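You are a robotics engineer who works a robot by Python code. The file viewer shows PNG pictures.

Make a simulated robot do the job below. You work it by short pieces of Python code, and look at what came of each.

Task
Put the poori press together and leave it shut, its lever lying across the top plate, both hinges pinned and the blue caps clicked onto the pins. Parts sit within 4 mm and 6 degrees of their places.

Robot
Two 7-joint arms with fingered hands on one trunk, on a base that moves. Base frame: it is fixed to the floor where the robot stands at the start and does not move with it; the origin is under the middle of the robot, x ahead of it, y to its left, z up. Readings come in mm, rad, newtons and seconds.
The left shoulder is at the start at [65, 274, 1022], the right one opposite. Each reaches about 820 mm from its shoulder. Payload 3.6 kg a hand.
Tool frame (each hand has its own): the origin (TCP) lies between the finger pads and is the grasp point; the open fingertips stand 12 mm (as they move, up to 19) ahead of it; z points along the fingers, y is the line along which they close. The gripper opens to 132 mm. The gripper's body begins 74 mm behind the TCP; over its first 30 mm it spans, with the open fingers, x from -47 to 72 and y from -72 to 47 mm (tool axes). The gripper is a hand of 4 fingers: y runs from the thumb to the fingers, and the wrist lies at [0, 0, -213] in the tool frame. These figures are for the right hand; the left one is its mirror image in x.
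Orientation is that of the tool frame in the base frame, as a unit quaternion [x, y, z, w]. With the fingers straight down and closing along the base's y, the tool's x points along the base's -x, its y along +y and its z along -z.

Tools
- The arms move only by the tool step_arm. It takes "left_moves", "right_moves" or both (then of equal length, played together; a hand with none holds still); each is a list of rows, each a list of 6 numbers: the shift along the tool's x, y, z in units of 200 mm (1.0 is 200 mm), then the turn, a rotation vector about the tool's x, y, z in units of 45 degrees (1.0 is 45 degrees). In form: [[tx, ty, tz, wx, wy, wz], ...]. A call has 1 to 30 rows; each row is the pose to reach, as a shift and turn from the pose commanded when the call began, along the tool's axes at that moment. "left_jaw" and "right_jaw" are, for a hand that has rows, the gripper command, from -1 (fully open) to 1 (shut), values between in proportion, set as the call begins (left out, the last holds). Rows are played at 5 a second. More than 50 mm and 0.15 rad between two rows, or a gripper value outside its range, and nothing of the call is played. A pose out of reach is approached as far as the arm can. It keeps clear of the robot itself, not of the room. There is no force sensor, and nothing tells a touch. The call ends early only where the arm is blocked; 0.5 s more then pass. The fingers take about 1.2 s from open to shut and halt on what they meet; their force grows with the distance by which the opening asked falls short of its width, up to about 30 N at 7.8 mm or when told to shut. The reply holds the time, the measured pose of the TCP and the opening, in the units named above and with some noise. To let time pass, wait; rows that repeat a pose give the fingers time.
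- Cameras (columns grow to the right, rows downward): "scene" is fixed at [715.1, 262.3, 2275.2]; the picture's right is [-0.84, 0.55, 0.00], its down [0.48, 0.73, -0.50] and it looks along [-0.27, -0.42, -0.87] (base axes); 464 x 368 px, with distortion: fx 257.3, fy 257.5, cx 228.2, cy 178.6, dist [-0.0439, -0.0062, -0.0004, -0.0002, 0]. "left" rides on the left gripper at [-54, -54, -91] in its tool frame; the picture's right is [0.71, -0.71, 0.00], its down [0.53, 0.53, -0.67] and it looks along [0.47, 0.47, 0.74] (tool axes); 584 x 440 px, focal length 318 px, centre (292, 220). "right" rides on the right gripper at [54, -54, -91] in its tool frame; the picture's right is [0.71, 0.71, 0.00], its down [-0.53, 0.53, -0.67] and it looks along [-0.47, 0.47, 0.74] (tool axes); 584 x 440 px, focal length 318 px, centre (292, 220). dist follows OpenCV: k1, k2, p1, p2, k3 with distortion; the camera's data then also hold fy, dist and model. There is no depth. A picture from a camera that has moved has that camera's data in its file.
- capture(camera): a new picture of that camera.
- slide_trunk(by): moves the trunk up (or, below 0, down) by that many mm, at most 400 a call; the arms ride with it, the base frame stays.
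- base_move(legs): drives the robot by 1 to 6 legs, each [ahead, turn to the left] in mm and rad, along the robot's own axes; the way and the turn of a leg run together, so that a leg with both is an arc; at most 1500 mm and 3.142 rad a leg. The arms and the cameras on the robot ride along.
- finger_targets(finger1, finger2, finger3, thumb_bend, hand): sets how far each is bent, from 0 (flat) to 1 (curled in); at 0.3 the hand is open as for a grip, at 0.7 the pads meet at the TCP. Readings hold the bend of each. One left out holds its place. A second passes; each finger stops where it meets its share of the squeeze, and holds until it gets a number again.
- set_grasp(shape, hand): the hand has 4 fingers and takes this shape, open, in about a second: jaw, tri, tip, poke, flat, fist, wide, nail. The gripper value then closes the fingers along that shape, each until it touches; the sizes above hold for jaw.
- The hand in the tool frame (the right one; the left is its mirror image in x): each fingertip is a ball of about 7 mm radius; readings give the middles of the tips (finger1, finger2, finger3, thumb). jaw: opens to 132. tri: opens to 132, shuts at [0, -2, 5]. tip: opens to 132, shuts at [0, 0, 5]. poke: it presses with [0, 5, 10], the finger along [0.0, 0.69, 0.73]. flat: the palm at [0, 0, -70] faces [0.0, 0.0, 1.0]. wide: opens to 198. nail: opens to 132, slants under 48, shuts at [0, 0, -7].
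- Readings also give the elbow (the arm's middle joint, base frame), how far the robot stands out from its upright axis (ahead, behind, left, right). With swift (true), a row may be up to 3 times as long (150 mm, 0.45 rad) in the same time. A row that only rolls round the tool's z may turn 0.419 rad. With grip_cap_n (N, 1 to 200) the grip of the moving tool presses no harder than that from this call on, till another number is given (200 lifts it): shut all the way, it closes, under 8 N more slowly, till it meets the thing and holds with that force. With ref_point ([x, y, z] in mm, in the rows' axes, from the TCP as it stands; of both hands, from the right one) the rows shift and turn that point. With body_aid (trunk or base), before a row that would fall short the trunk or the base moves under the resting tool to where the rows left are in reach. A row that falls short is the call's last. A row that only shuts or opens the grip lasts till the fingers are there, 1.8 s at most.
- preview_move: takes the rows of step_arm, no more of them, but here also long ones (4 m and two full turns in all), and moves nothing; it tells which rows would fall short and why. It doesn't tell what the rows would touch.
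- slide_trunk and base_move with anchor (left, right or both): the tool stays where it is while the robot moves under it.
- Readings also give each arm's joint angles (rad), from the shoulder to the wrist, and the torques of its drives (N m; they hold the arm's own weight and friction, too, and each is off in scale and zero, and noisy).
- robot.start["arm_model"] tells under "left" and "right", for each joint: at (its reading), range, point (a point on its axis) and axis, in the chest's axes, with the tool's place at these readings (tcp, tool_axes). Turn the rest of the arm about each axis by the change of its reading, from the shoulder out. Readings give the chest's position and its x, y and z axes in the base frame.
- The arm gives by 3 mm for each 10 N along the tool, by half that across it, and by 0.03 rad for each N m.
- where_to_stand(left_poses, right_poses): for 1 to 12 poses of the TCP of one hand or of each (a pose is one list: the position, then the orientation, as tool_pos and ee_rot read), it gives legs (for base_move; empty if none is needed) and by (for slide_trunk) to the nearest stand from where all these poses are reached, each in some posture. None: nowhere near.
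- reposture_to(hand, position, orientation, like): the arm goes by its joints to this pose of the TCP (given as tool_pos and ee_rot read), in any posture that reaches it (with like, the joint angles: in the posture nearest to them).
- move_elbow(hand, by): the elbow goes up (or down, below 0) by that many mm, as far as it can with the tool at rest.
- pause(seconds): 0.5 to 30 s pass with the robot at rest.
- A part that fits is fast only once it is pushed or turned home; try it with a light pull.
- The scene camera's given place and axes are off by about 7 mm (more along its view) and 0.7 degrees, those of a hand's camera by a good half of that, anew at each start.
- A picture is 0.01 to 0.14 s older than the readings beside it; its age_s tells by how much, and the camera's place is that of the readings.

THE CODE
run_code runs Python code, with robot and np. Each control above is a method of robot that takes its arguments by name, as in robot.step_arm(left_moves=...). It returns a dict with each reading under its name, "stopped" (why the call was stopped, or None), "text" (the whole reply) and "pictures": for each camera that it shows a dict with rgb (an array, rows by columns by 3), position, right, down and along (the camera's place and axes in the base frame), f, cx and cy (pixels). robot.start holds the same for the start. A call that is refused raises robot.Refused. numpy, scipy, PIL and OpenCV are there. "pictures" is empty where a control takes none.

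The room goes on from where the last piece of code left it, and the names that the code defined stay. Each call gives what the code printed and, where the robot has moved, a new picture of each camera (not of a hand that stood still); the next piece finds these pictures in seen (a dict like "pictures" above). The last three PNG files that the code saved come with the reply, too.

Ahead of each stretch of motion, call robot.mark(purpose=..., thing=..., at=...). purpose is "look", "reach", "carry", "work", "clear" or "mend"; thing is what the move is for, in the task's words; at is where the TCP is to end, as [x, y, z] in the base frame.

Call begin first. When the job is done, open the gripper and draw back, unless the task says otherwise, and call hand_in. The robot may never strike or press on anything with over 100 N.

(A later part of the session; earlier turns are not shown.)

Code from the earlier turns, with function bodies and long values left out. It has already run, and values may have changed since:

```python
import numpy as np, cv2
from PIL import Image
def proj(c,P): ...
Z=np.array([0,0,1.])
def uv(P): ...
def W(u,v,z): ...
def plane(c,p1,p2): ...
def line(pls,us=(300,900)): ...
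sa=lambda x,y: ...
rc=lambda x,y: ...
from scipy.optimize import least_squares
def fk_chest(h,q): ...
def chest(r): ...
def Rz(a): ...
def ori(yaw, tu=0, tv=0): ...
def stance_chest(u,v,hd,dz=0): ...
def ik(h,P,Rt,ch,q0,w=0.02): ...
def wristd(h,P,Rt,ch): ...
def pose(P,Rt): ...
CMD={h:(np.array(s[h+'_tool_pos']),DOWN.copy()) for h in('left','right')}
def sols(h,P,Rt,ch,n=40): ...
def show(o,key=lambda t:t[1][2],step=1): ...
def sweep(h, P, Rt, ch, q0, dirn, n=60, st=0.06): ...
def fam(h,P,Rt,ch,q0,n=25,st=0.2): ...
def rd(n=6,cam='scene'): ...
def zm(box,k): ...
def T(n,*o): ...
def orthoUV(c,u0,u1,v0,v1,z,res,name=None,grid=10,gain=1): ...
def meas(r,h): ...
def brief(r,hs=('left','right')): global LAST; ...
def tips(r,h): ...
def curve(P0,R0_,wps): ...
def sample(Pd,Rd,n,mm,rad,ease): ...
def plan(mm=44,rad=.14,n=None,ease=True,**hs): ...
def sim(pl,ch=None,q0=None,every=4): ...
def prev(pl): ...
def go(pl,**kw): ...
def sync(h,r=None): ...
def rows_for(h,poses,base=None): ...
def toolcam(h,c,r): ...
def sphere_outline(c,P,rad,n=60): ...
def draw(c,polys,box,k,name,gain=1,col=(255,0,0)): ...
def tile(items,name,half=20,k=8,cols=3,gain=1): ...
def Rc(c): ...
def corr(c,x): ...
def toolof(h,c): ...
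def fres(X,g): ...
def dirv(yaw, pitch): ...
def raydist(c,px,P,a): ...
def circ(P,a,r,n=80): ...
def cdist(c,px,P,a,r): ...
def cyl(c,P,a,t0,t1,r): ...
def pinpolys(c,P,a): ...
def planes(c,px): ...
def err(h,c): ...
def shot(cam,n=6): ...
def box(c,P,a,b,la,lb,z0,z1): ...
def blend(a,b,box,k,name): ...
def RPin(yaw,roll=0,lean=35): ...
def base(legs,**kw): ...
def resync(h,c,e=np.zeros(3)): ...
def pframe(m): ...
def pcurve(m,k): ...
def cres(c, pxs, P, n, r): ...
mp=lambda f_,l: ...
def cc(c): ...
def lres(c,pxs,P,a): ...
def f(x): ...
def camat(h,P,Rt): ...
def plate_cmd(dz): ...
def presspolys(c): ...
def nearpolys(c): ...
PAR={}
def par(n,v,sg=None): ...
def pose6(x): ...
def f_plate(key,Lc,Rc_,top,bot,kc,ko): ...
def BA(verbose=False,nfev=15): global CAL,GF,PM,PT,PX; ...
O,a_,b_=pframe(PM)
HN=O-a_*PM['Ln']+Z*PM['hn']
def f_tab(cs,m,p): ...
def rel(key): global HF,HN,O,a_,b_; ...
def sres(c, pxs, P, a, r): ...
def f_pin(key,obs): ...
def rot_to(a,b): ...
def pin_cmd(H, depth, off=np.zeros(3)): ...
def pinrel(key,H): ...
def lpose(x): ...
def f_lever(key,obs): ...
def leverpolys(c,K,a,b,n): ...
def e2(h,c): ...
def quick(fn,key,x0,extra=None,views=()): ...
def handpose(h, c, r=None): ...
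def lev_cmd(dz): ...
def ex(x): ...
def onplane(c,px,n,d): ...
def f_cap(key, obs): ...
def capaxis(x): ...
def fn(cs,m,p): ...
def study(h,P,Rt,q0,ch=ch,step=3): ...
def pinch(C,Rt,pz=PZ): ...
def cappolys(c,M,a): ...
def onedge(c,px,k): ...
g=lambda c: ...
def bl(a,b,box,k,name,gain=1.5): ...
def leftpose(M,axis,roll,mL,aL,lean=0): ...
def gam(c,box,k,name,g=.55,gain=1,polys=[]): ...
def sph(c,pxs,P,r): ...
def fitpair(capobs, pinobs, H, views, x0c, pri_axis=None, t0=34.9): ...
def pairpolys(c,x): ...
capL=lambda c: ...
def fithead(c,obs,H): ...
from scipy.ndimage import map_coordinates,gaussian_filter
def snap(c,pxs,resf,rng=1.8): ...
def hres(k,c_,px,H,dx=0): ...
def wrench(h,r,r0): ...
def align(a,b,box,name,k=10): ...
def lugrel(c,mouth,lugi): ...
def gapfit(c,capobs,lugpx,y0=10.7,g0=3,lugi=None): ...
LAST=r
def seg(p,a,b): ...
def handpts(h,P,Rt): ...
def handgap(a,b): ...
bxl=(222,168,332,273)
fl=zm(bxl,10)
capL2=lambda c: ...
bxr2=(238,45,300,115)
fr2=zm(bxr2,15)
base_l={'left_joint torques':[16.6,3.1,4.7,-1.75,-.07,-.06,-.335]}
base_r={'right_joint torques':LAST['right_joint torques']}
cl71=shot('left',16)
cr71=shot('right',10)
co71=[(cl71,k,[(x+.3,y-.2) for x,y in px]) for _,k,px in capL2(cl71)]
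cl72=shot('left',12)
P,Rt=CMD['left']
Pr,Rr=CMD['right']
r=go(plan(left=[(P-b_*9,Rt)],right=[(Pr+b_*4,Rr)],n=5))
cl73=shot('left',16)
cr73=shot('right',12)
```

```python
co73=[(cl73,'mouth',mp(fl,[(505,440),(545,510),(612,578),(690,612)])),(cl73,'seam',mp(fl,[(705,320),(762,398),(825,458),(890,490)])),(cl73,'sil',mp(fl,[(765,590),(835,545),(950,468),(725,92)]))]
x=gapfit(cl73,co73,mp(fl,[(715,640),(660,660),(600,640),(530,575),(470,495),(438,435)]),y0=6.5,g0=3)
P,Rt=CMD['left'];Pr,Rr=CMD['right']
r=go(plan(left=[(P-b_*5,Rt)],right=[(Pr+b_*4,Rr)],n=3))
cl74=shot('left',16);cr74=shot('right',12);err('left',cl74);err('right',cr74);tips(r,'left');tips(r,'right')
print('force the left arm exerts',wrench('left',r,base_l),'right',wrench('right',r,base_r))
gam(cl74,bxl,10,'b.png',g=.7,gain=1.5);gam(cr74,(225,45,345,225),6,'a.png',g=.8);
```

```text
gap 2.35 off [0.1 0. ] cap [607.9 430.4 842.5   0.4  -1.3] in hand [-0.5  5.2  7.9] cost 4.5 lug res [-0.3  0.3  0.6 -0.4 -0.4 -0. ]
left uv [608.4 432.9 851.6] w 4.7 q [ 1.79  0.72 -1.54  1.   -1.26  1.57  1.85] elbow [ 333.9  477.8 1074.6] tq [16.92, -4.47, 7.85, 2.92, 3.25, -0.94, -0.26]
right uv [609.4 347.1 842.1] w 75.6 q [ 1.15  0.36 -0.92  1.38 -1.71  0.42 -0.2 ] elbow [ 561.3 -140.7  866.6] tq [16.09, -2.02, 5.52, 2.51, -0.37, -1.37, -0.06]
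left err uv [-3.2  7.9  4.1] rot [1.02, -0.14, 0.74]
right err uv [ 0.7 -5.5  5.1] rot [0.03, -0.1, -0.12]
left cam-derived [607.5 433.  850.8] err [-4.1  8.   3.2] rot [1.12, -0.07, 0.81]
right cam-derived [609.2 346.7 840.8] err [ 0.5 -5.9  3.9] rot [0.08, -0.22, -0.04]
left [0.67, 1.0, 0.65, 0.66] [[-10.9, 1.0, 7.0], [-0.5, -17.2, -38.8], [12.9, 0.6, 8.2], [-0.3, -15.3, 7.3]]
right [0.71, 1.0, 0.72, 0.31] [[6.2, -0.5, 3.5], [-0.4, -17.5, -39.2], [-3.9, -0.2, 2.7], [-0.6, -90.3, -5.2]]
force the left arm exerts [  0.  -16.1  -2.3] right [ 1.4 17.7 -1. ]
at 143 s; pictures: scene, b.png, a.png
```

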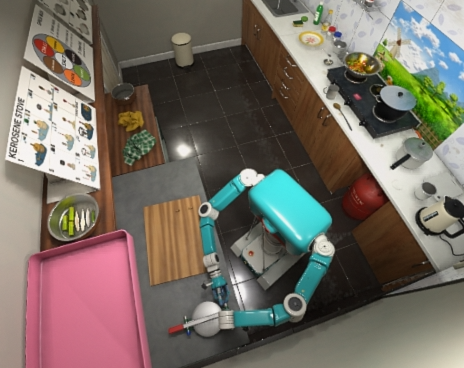

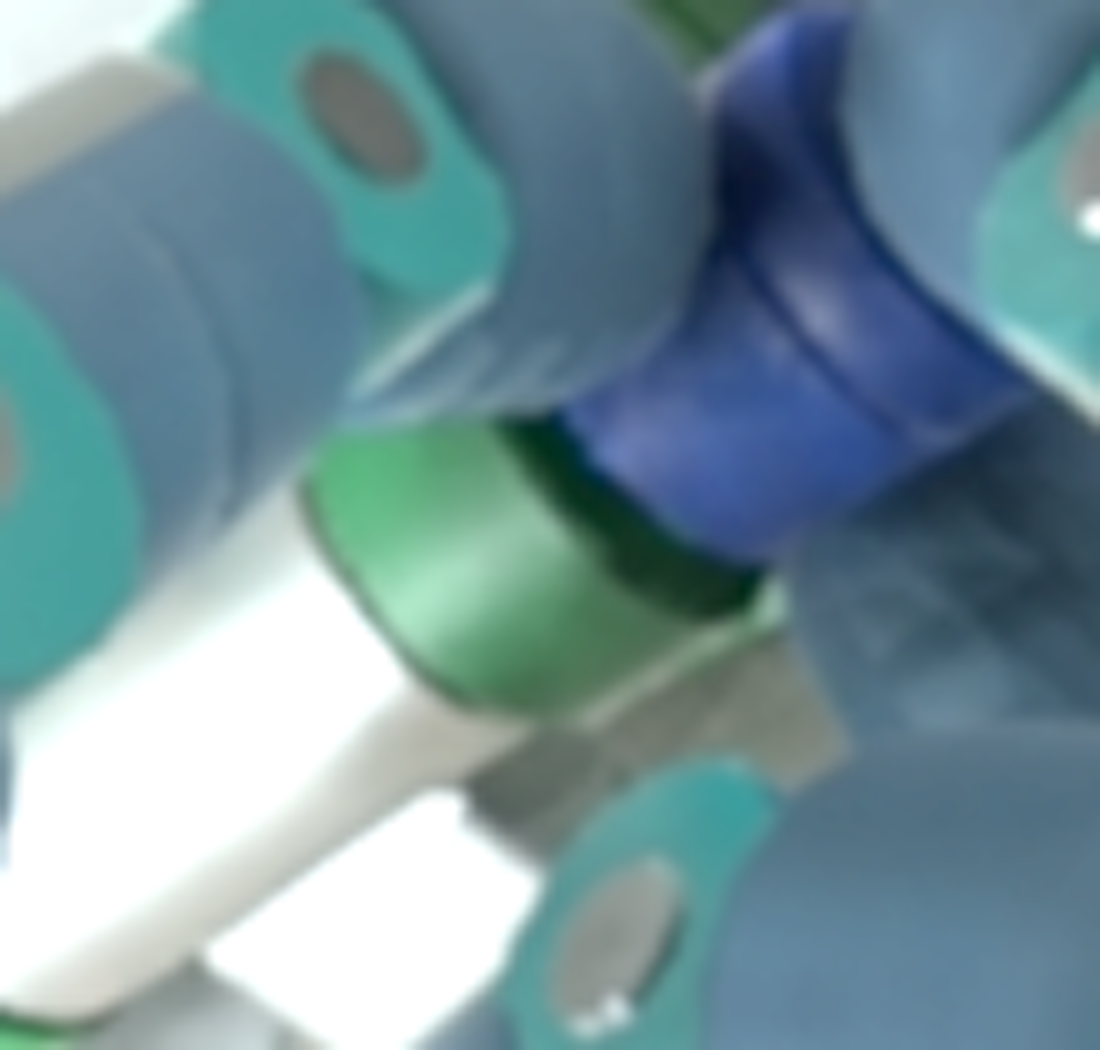

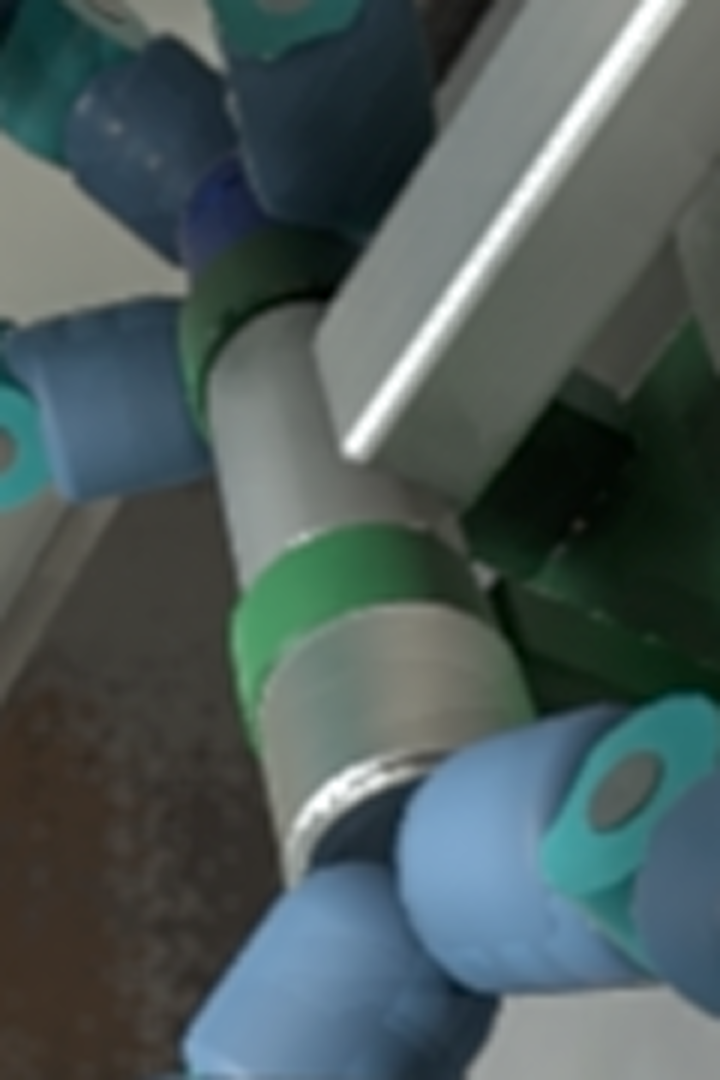

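```python
co74=[(cl74,'mouth',mp(fl,[(560,420),(605,475),(668,530),(740,562)])),(cl74,'seam',mp(fl,[(745,260),(802,342),(865,403),(930,437)])),(cl74,'sil',mp(fl,[(800,540),(870,495),(985,418),(745,45)]))]
x=gapfit(cl74,co74,mp(fl,[(758,600),(705,620),(645,598),(575,535),(525,468),(495,425)]),y0=4,g0=3)
P,Rt=CMD['left'];Pr,Rr=CMD['right']
r=go(plan(left=[(P+b_*16,Rt)],right=[(Pr-b_*10,Rr)],n=6))
cl75=shot('left',16);cr75=shot('right',12);err('left',cl75);err('right',cr75);tips(r,'left');tips(r,'right')
print('force the left arm exerts',wrench('left',r,base_l),'right',wrench('right',r,base_r))
gam(cl75,bxl,10,'b.png',g=.7,gain=1.5);gam(cr75,(225,45,345,225),6,'a.png',g=.8);
```

```text
gap 2.52 off [0.5 0.2] cap [606.6 429.8 841.5   0.   -1.1] in hand [-0.4  3.1  9.3] cost 3.2 lug res [ 0.1  0.3  0.4 -0.2 -0.5  0.2]
left uv [607.5 438.7 851.3] w 3.3 q [ 1.78  0.72 -1.53  0.98 -1.25  1.58  1.82] elbow [ 334.7  481.9 1074.9] tq [15.83, 3.62, 4.08, -1.85, -0.27, -0.06, -0.29]
right uv [608.1 342.3 842.2] w 75.6 q [ 1.15  0.37 -0.92  1.41 -1.72  0.42 -0.18] elbow [ 563.7 -144.5  862.9] tq [13.02, 2.63, 5.67, 2.53, -0.12, -0.41, -0.1]
left err uv [-4.1 -2.2  3.8] rot [0.04, 0.06, 0.3]
right err uv [-0.5 -0.4  5.2] rot [0.15, -0.15, 0.13]
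left cam-derived [607.8 441.1 850.7] err [-3.8  0.1  3.2] rot [0.19, -0.04, 0.32]
right cam-derived [608.2 344.  841.6] err [-0.5  1.3  4.7] rot [0.16, -0.02, 0.08]
left [0.67, 1.0, 0.65, 0.64] [[-10.9, 1.0, 7.0], [-0.5, -17.2, -38.8], [12.9, 0.6, 8.2], [-0.6, -14.7, 4.3]]
right [0.71, 1.0, 0.7, 0.31] [[6.4, -0.2, 4.9], [-0.4, -17.5, -39.2], [-7.1, 0.6, 5.0], [-0.6, -90.3, -5.2]]
force the left arm exerts [ 0.1  1.  -1.3] right [-0.8 -1.4 -0.1]
at 145 s; pictures: scene, right, left, b.png, a.png
```

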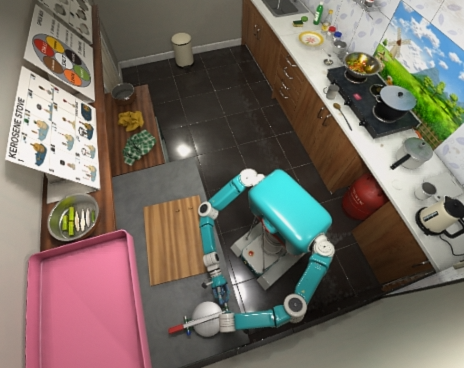

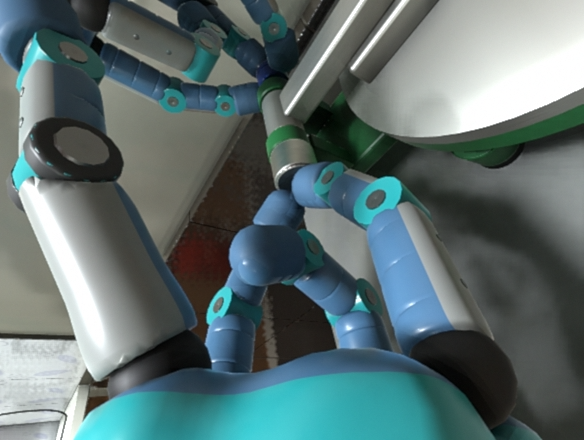

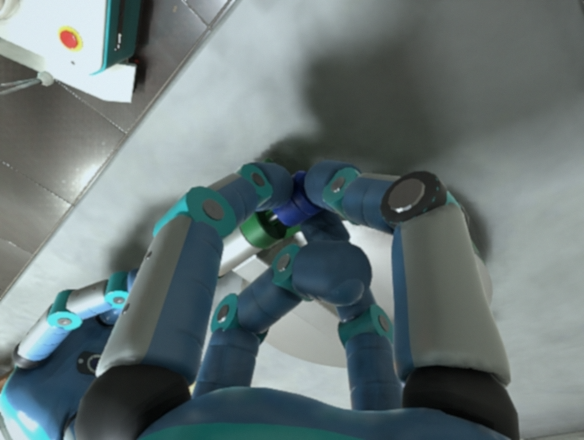

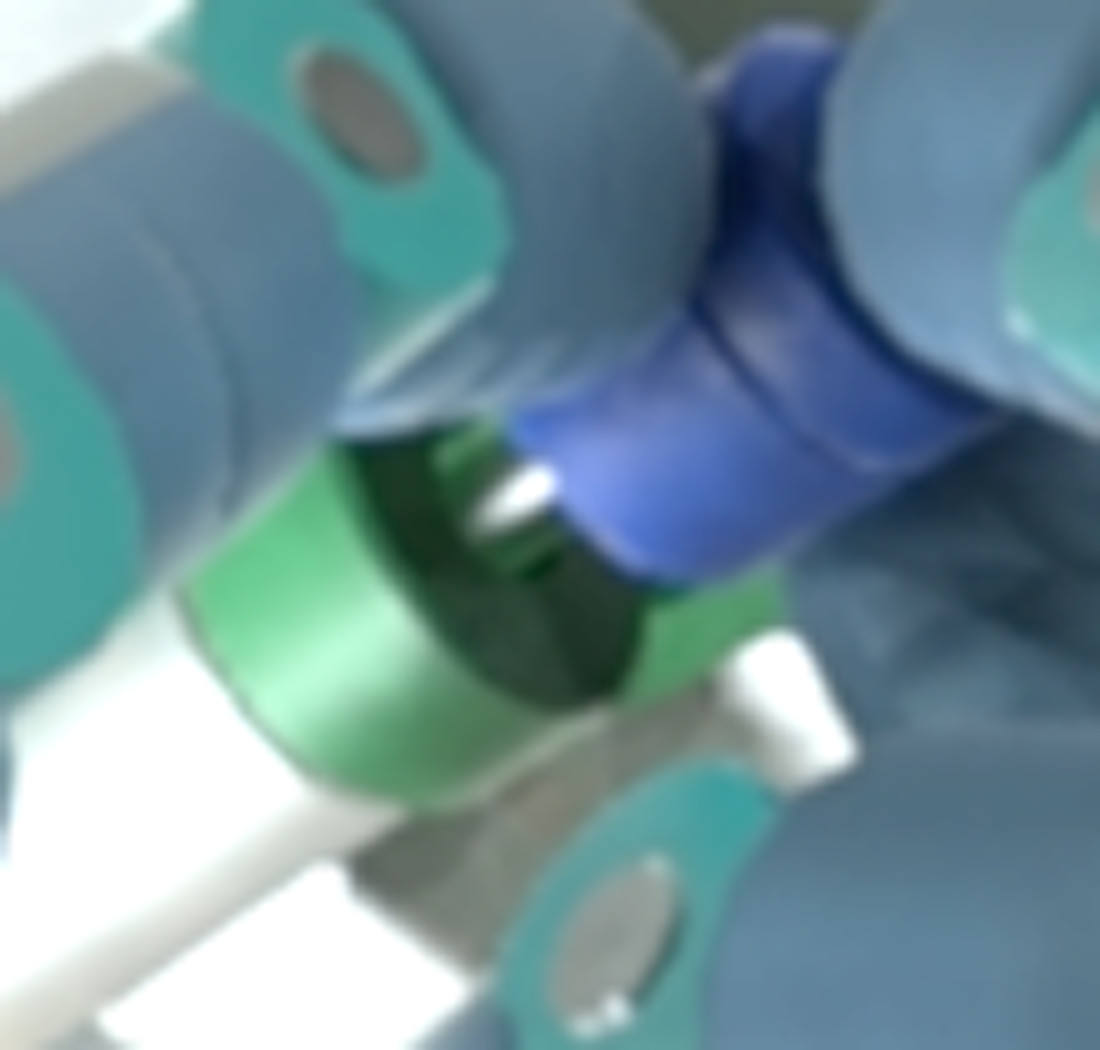

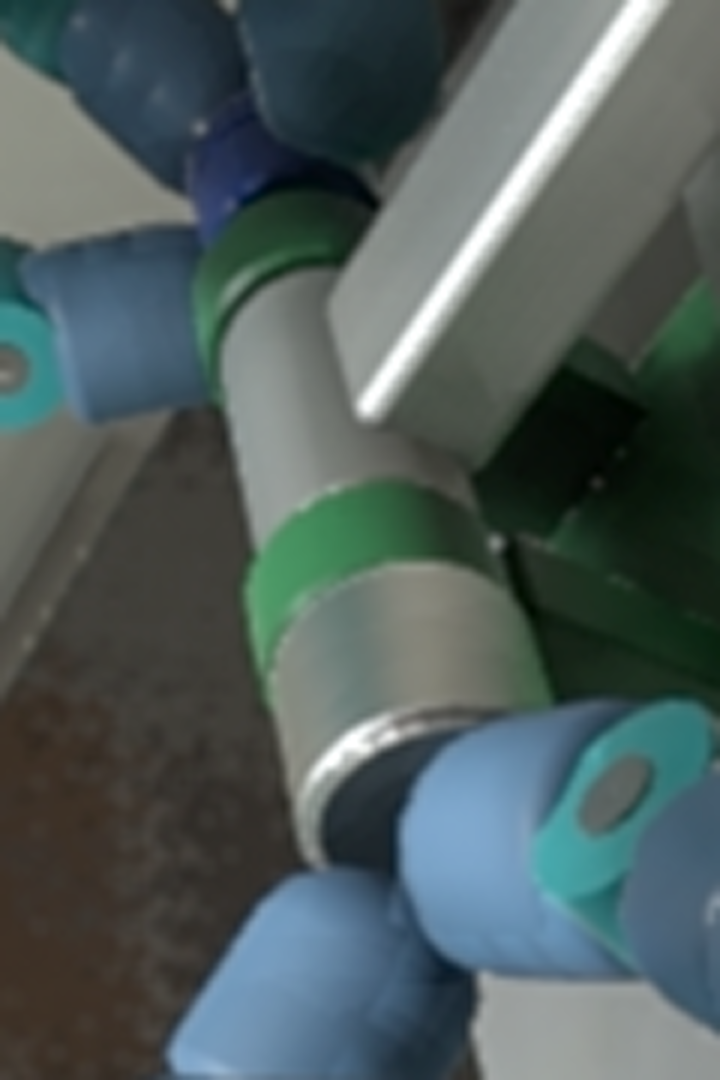

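```python
bxl4=(245,162,335,250)
ims=[gam(c,bxl4,6,None,g=.6,gain=1.5) for c in(cl71,cl73,cl74,cl75)]
Image.fromarray(np.vstack([np.hstack(ims[:2]),np.hstack(ims[2:])])).save('a.png')
bxr4=(240,48,300,108)
ims=[gam(c,bxr4,9,None,g=.55,gain=1.8) for c in(cr71,cr73,cr74,cr75)]
Image.fromarray(np.vstack([np.hstack(ims[:2]),np.hstack(ims[2:])])).save('b.png')
```

```text
at 145 s; pictures: a.png, b.png
```

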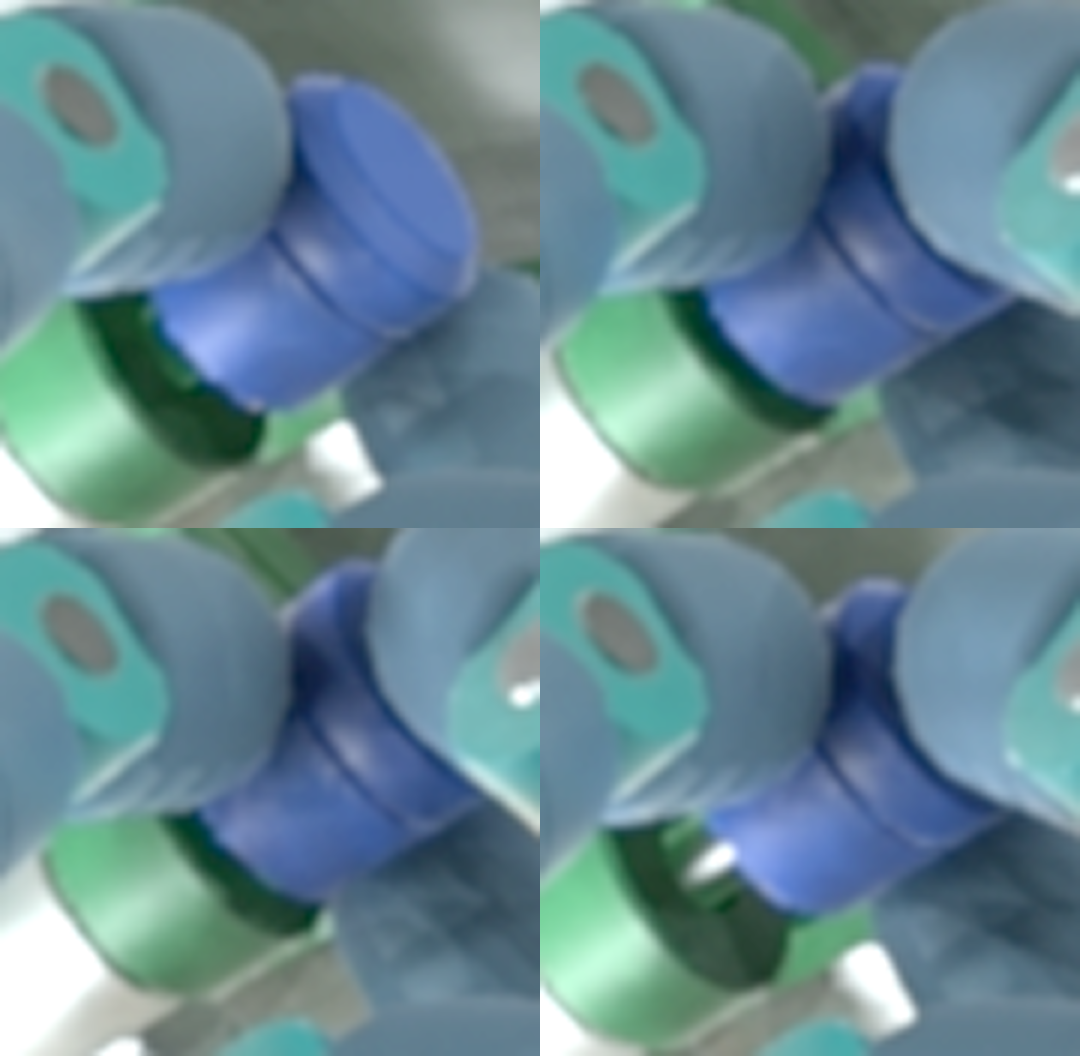

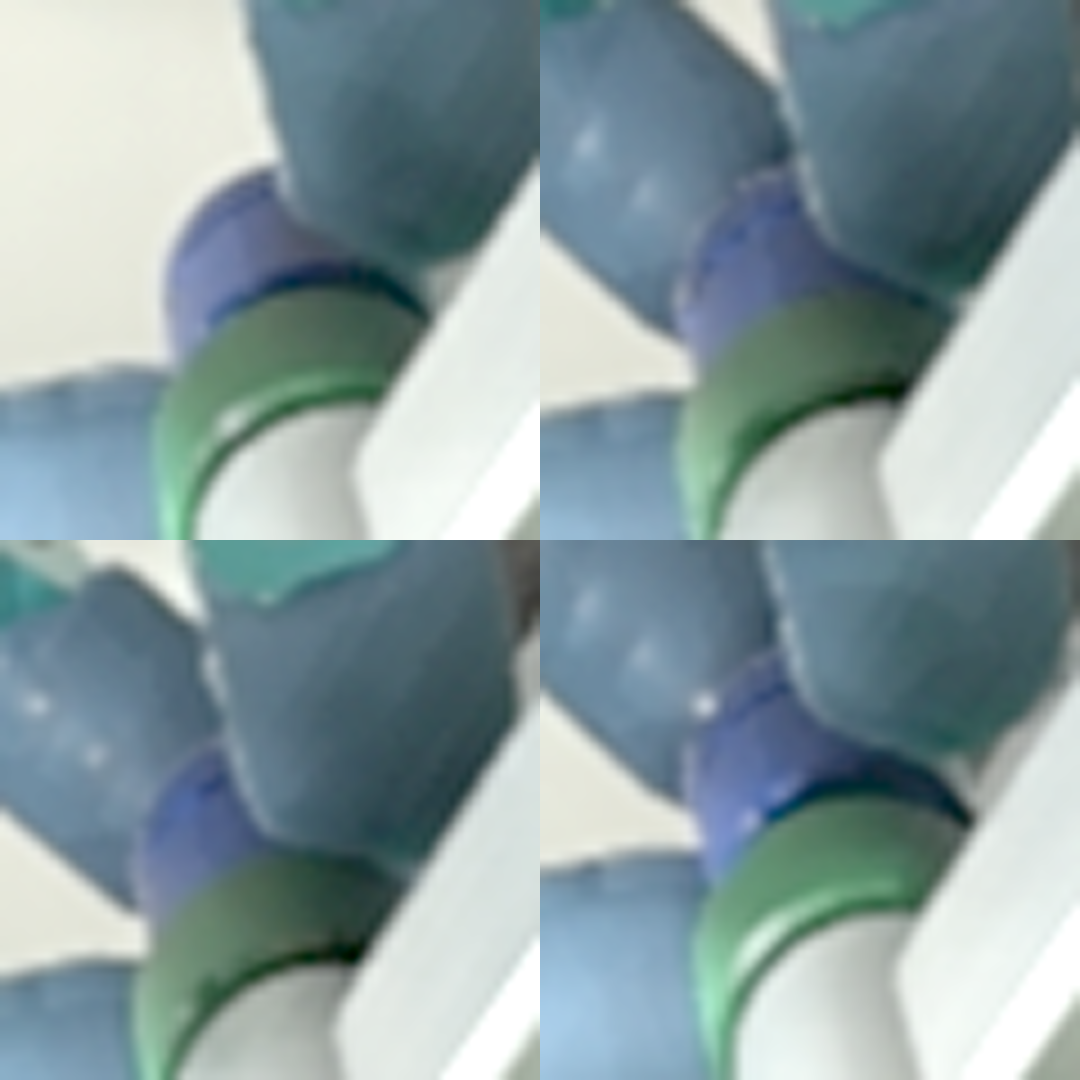

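```python
P,Rt=CMD['left'];Pr,Rr=CMD['right']
robot.mark(purpose='mend',thing='second blue cap',at=list(map(float,P-b_*6.5-Z*5)))
r=go(plan(left=[(P-b_*6.5-Z*.7,Rt)],right=[(Pr+b_*2.8,Rr)],n=4))
cl76=shot('left',12)
print('force the left arm exerts',wrench('left',r,base_l),'right',wrench('right',r,base_r))
gam(cl76,bxl,10,'b.png',g=.7,gain=1.5);
```

```text
left uv [607.9 435.1 851.3] w 3.4 q [ 1.78  0.72 -1.53  1.   -1.25  1.57  1.84] elbow [ 333.4  480.8 1072.8] tq [15.35, 1.26, 4.32, -0.82, 0.3, 0.0, -0.28]
right uv [608.1 345.5 842.5] w 75.5 q [ 1.15  0.36 -0.92  1.4  -1.72  0.42 -0.18] elbow [ 564.1 -144.5  864.1] tq [13.88, 2.27, 6.07, 1.91, -0.11, -0.53, -0.16]
left err uv [-3.7  0.6  4.5] rot [0.29, -0.02, 0.3]
right err uv [-0.5  0.1  5.5] rot [0.15, -0.15, 0.13]
force the left arm exerts [-0.8 -2.  -3. ] right [ 0.2  1.2 -0.3]
at 146 s; pictures: scene, left, b.png
```

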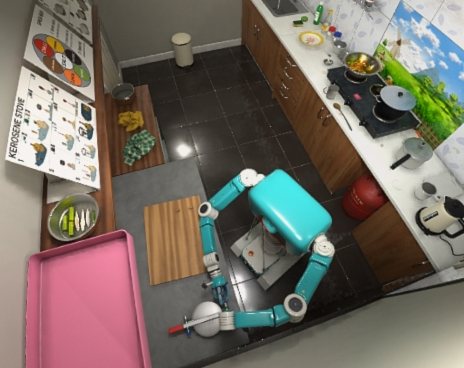

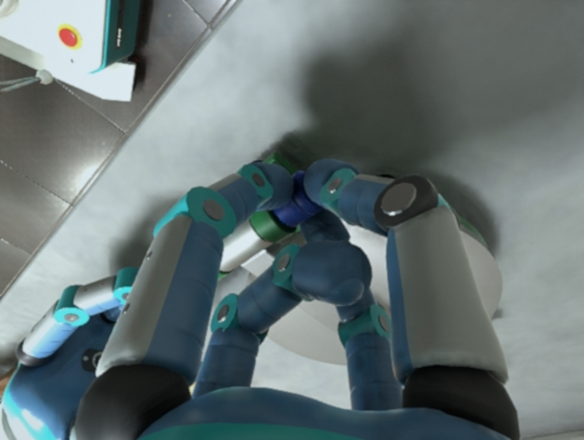

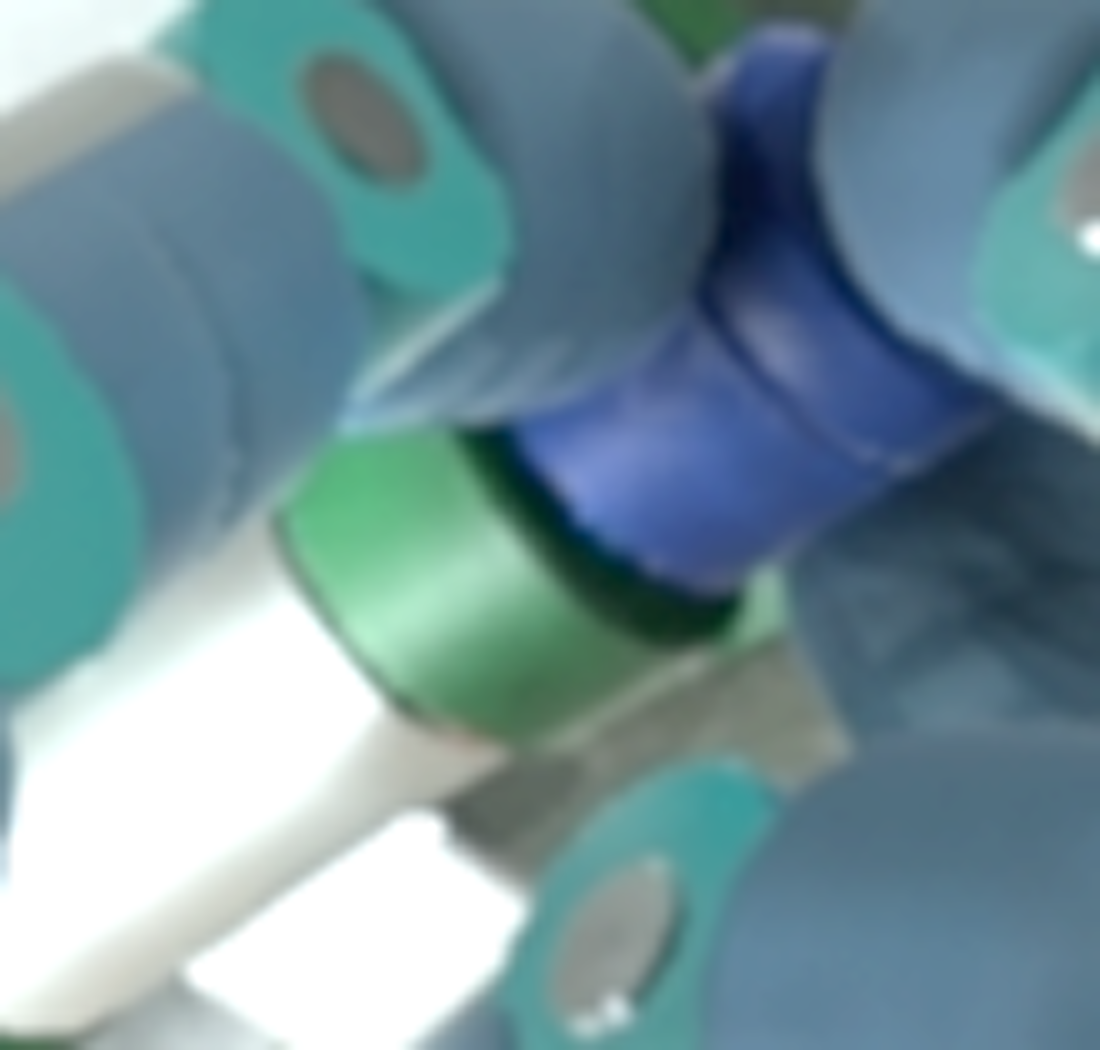

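```python
r=robot.finger_targets(finger1=0.62,finger3=0.62,hand='left');brief(r);tips(r,'left')
cl77=shot('left',24);cr77=shot('right',16);err('left',cl77)
print('force the left arm exerts',wrench('left',r,base_l),'right',wrench('right',r,base_r))
gam(cl77,bxl,10,'b.png',g=.7,gain=1.5);gam(cr77,bxr2,15,'a.png',g=.55,gain=1.8);
```

```text
left uv [608.3 435.  849.4] w 8.5 q [ 1.78  0.72 -1.53  1.   -1.25  1.57  1.84] elbow [ 333.4  480.8 1072.8] tq [16.63, 1.66, 5.61, -0.91, 0.45, -0.18, -0.3]
right uv [608.7 345.  841.5] w 75.6 q [ 1.15  0.37 -0.92  1.4  -1.72  0.42 -0.18] elbow [ 564.1 -144.5  864.1] tq [14.25, 1.76, 6.1, 2.36, -0.11, -0.59, -0.19]
left [0.63, 1.0, 0.62, 0.62] [[-17.4, 0.0, 6.8], [-0.5, -17.2, -38.8], [16.5, 0.4, 7.8], [-0.1, -15.0, 2.2]]
left cam-derived [607.8 434.  847.7] err [-3.8 -0.5  0.9] rot [0.2, -0.04, 0.31]
force the left arm exerts [-0.  -2.7 -0.1] right [-0.3  1.9  0.1]
at 148 s; pictures: scene, left, b.png, a.png
```

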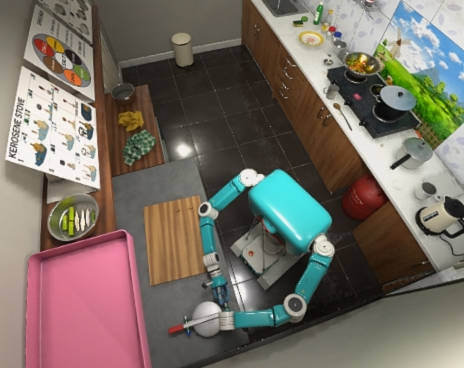

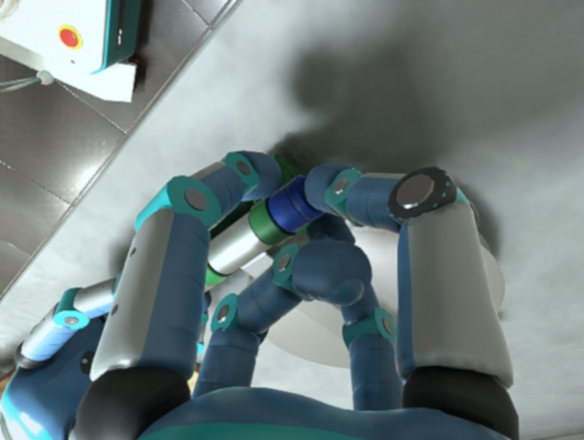

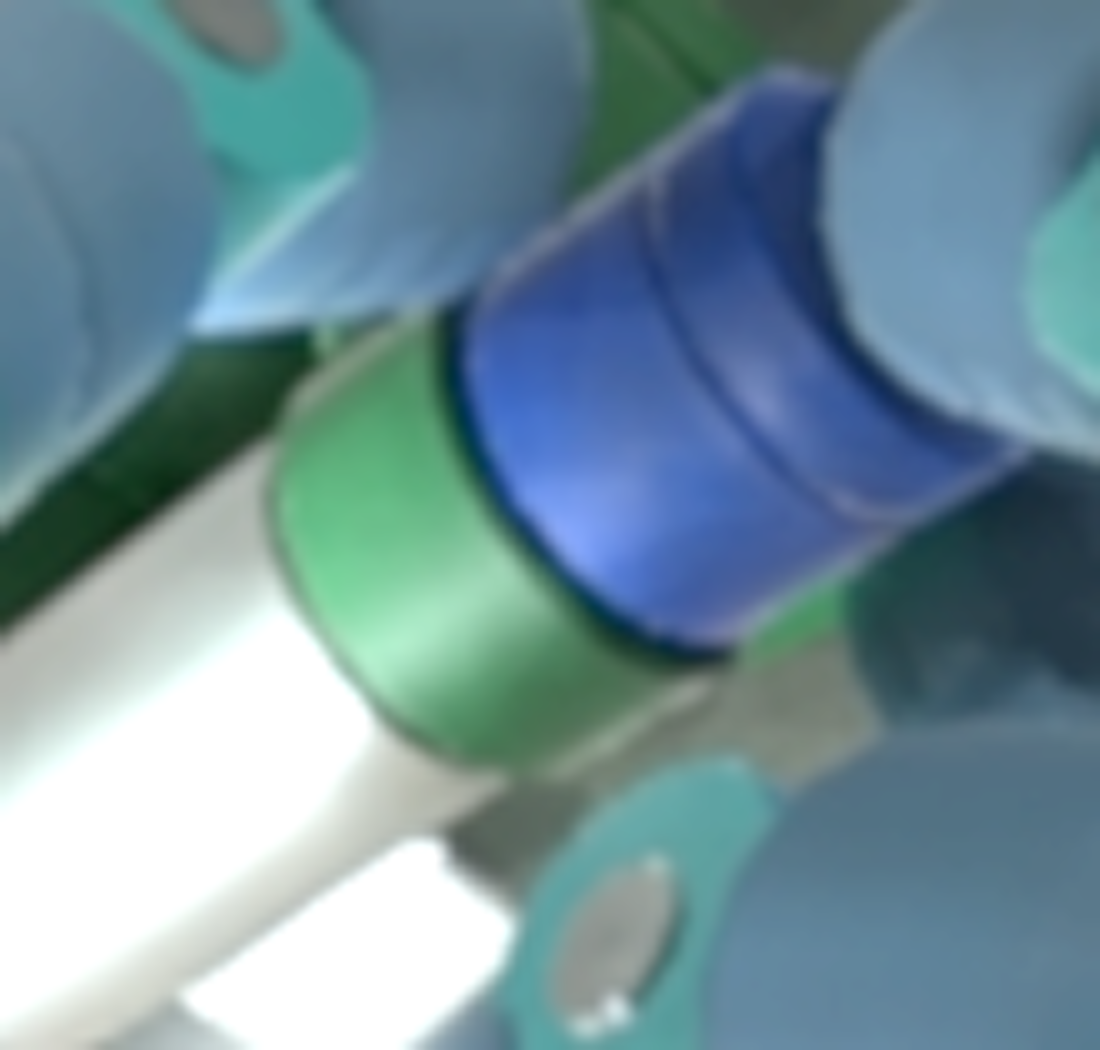

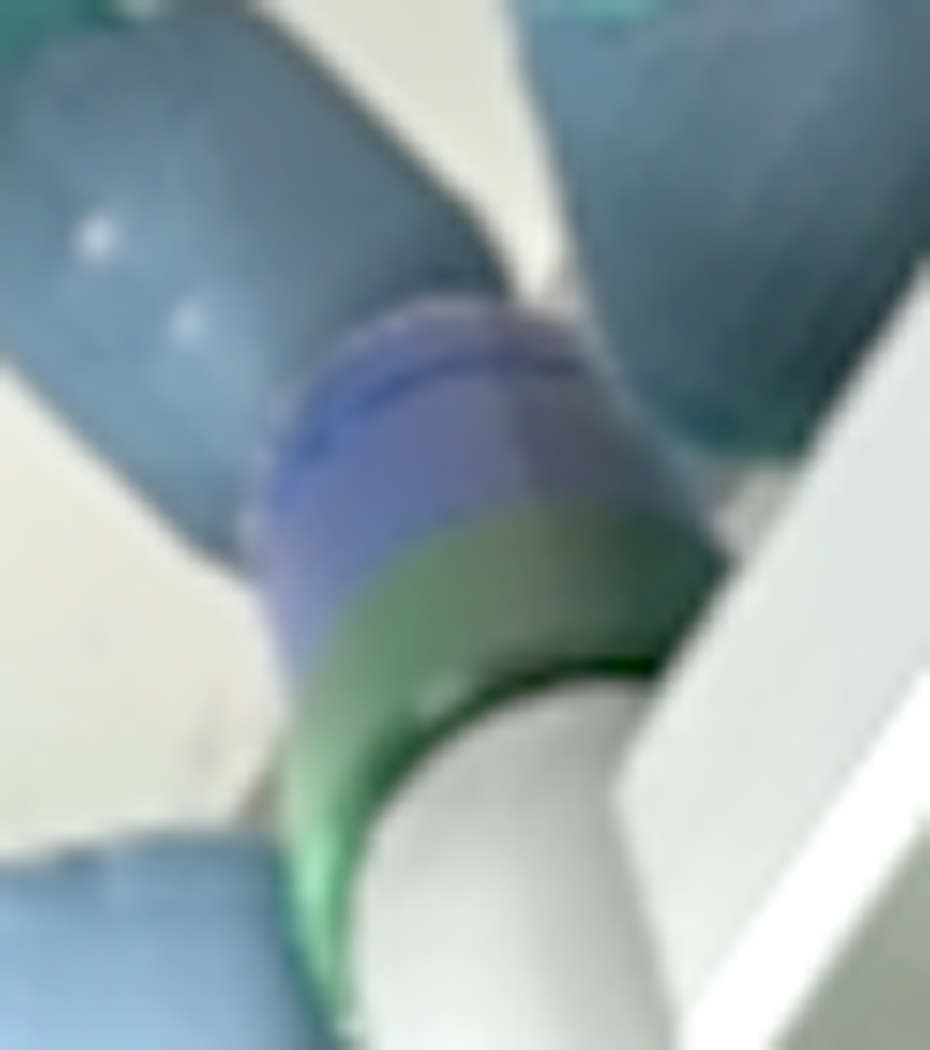

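```python
bxh4=(255,118,325,198)
ims=[gam(c,bxh4,7,None,g=.8,gain=1.1) for c in(cr71,cr73,cr74,cr77)]
Image.fromarray(np.vstack([np.hstack(ims[:2]),np.hstack(ims[2:])])).save('a.png')
def prof(c,P0,P1,n=200,w=(-1.5,0,1.5),side=None):
    # colour along the top line of the hinge as seen from this camera
    im=c['rgb'].astype(float);p0,p1=np.array(P0,float),np.array(P1,float);t=np.linspace(0,1,n)[:,None];d=(p1-p0)/np.linalg.norm(p1-p0);nn=np.array([-d[1],d[0]])
    return np.mean([np.stack([map_coordinates(im[...,k],((p0+(p1-p0)*t)+j*nn).T[::-1],order=3) for k in range(3)],1) for j in w],0)
def axprof(c,H,b0,b1,r=9.4,n=400):
    c_=cc(c);w=c_['position']-H;rad=w-b_*(w@b_);rad/=np.linalg.norm(rad);t=np.cross(rad,b_);bs=np.linspace(b0,b1,n);im=c['rgb'].astype(float);out=[]
    for ang in np.radians(np.arange(-20,21,5)):
        q=proj(c_,H+np.outer(bs,b_)+r*(np.cos(ang)*rad+np.sin(ang)*t));out.append(np.stack([map_coordinates(im[...,k],q.T[::-1],order=3) for k in range(3)],1))
    return bs,np.mean(out,0)
import matplotlib
matplotlib.use('Agg')
import matplotlib.pyplot as plt
fig,ax=plt.subplots(4,1,figsize=(11,11))
for a,c,nm in zip(ax,(cr71,cr73,cr74,cr77),('71','73','74','77')):
    bs,pr=axprof(c,HN,-46,-8)
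    for k,co in enumerate('rgb'):a.plot(bs,pr[:,k],co)
    a.set_title(nm);a.set_xticks(range(-46,-7,2));a.grid()
plt.tight_layout();plt.savefig('b.png',dpi=90)
```

```text
Traceback (most recent call last):
  File "code162", line 13, in <module>
    import matplotlib
ModuleNotFoundError: No module named 'matplotlib'
at 148 s; pictures: a.png
```

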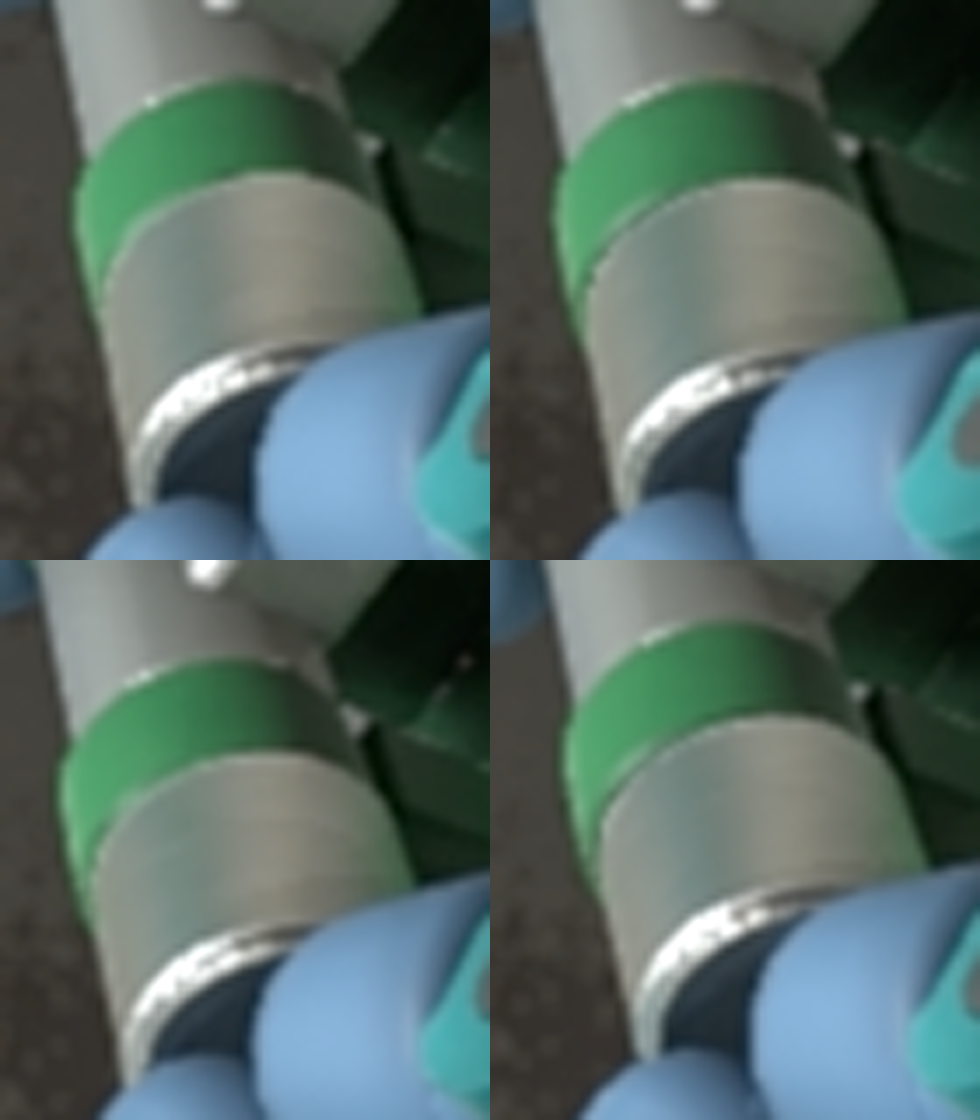

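```python
def seatfit(capobs,lugobs,H,views):
    # cap pose relative to the hinge; each view may shift
    def f(x,full=False):
        y=x[5:].reshape(-1,6)
        cs=lambda c:next((corr(cc(c),y[i]) for i,v in enumerate(views) if v is c),cc(c))
        p={k:v[0] for k,v in PAR.items()};M=H+b_*(PM['wo']+x[1])+a_*x[0]+Z*x[2];p['c']=np.r_[uv(M),x[3:5]]
        r1=f_cap('c',capobs)(cs,PM,p);r2=[]
        for c,k,px in lugobs:
            r2.append(sres(cs(c),px,H,b_,PM['rl']) if k=='lsil' else cres(cs(c),px,H+b_*PM[{'lugo':'wo','lugi':'wi'}[k]],b_,PM['rl']))
        r2=np.concatenate(r2)/.6
        if full:return r1,r2
        return np.r_[r1,r2,x[0]/1.5,x[2]/1.5,x[3]/5,x[4]/5,(y/[1.5,1.5,1.5,.15,.15,.15]).ravel()]
    so=least_squares(f,np.r_[0,2,0,0,0,np.zeros(6*len(views))],loss='soft_l1',f_scale=1.5);x=so.x;sd=np.sqrt(np.diag(np.linalg.pinv(so.jac.T@so.jac)))
    print('a, gap, z, yaw, pitch',np.round(x[:5],2).tolist(),'sd',np.round(sd[:5],2).tolist(),'cost %.1f'%so.cost);print(*f(x,True),sep='\n')
    cams=[corr(cc(v),x[5+6*i:11+6*i]) for i,v in enumerate(views)]
    return H+b_*(PM['wo']+x[1])+a_*x[0]+Z*x[2],dirv(*x[3:5]),cams
co77=[(cl77,'mouth',mp(fl,[(465,360),(490,460),(548,552),(620,620),(690,645)])),(cl77,'seam',mp(fl,[(650,210),(668,310),(725,400),(790,470),(860,512),(900,517)])),
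 (cl77,'sil',mp(fl,[(520,255),(600,195),(720,103),(775,620),(860,565),(990,482)])),
 (cr77,'seam',mp(fr2,[(290,470),(370,400),(460,358),(560,358)])),(cr77,'cham',mp(fr2,[(243,520),(290,395),(380,320),(470,298),(560,322)])),(cr77,'sil',mp(fr2,[(262,600),(283,680),(660,440)]))]
lo77=[(cl77,'lugo',mp(fl,[(438,340),(452,420),(500,520),(570,605),(645,660),(700,668)])),(cl77,'lugi',mp(fl,[(268,490),(290,590),(345,680),(410,742),(490,770)])),(cl77,'lsil',mp(fl,[(320,378),(390,328),(570,755),(660,700)])),
 (cr77,'lugo',mp(fr2,[(290,720),(340,620),(430,535),(550,495),(660,510)])),(cr77,'lsil',mp(fr2,[(290,850),(305,940)]))]
M,a,cams=seatfit(co77,lo77,HN,[cl77,cr77])
for c,bx,k,nm in((cams[0],bxl,10,'b.png'),(cams[1],bxr2,15,'a.png')):gam(c,bx,k,nm,gain=1.5,polys=cappolys(c,M,a)+[(p,(255,255,0)) for p in cyl(c,HN,b_,PM['wi'],PM['wo'],PM['rl'])])
Ph,Rh=handpose('left',cl77);Pc=Ph+(cams[0]['position']-cc(cl77)['position']);print('cap mouth in left hand',Rh.T@(M-Pc))
```

```text
a, gap, z, yaw, pitch [0.06, 1.33, 0.6, -1.21, -0.08] sd [0.26, 0.24, 0.34, 1.21, 1.55] cost 13.5
[ 0.3  1.   1.2  1.3  0.1 -1.4  0.1 -0.2 -0.2 -0.8 -1.4  0.4  0.1 -0.1  0.   0.2  0.6  0.  -0.7  0.   0.5  0.1  0.2  0.4  0.5 -0.5 -0.9 -1.2 -2.3]
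[-0.3 -0.4 -0.2  0.1  0.7  0.4 -0.6  0.2  0.4  0.4 -1.1  0.5  0.2 -0.1  0.1 -0.2 -1.2 -0.6  0.5  1.1  1.2  1.5]
cap mouth in left hand [-0.3  5.   6. ]
at 148 s; pictures: b.png, a.png
```

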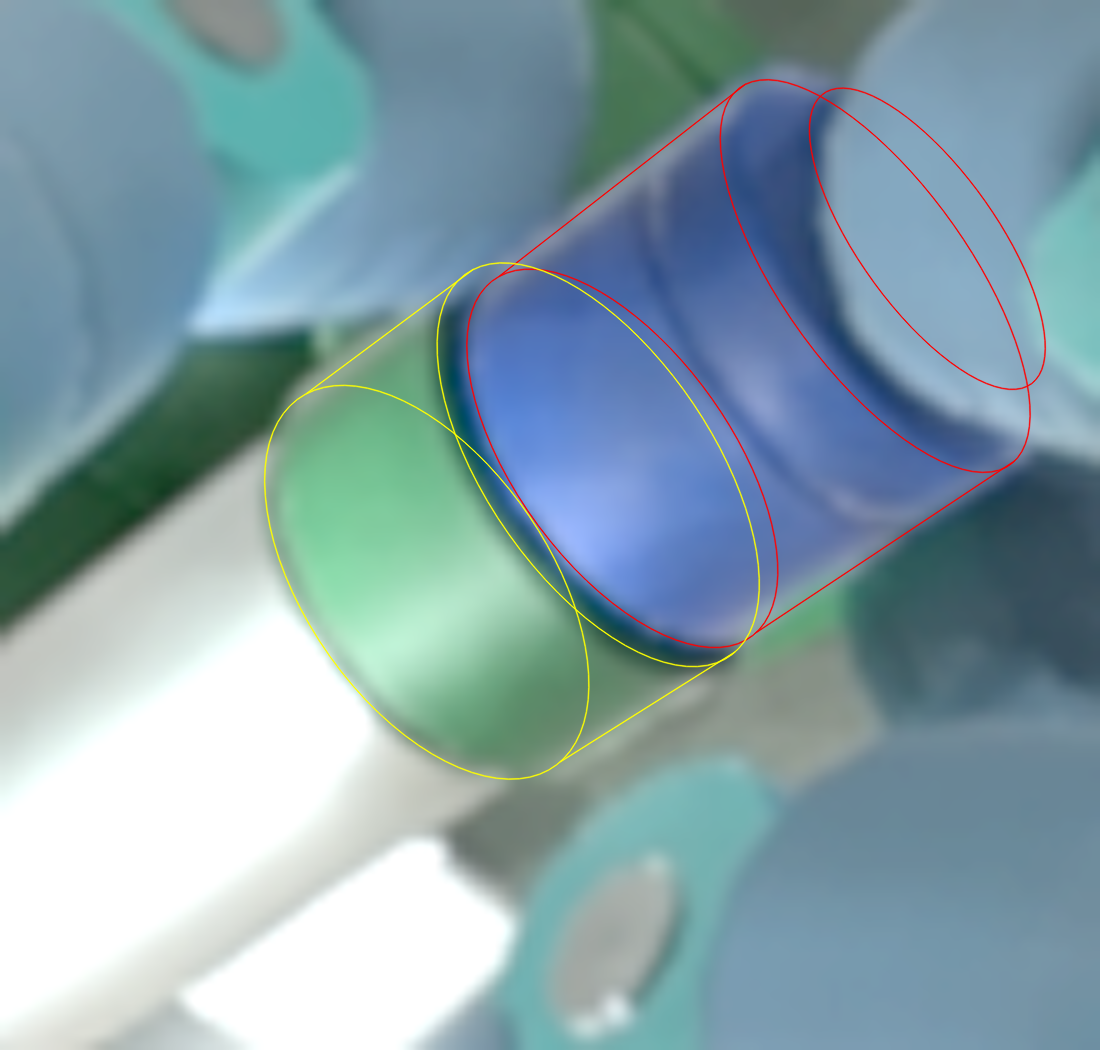

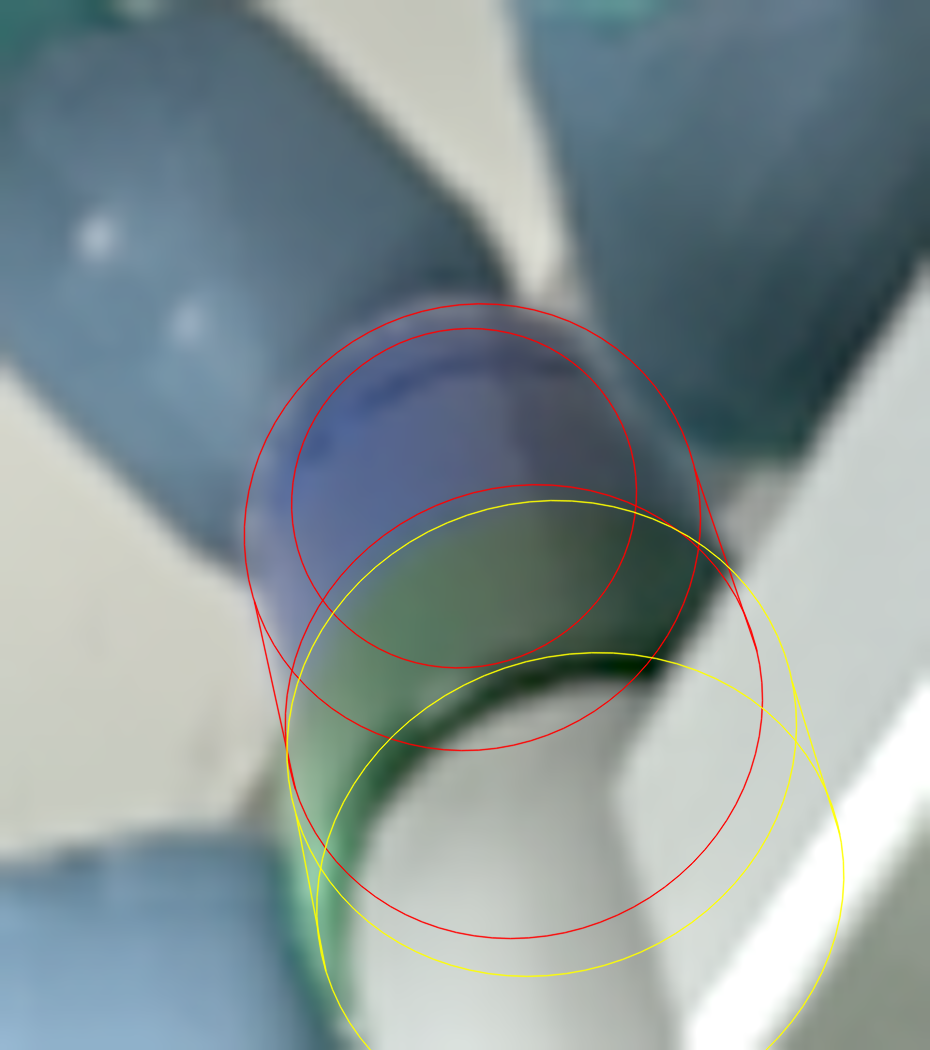

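```python
gam(cr73,bxr2,15,'a.png',g=.55,gain=1.8);gam(cr74,bxr2,15,'b.png',g=.55,gain=1.8)
for c in(cr71,cr73,cr74,cr75,cr77):
    bs,pr=axprof(c,HN,-46,-8,r=9.5,n=761)
    gch=pr[:,1]-(pr[:,0]+pr[:,2])/2;m=gch>gch.max()/2;i=np.where(m)[0]
    lum=pr.mean(1);j=np.argmax(np.where((bs<-35)&(bs>-44),lum,0))
    print('green from %.2f to %.2f width %.2f; highlight at %.2f, from inner edge %.2f'%(bs[i[0]],bs[i[-1]],bs[i[-1]]-bs[i[0]],bs[j],bs[i[-1]]-bs[j]))
```

```text
green from -25.35 to -15.85 width 9.50; highlight at -42.15, from inner edge 26.30
green from -25.60 to -15.70 width 9.90; highlight at -42.65, from inner edge 26.95
green from -27.10 to -17.55 width 9.55; highlight at -43.80, from inner edge 26.25
green from -26.00 to -16.20 width 9.80; highlight at -42.95, from inner edge 26.75
green from -24.35 to -14.65 width 9.70; highlight at -41.90, from inner edge 27.25
at 148 s; pictures: a.png, b.png
```

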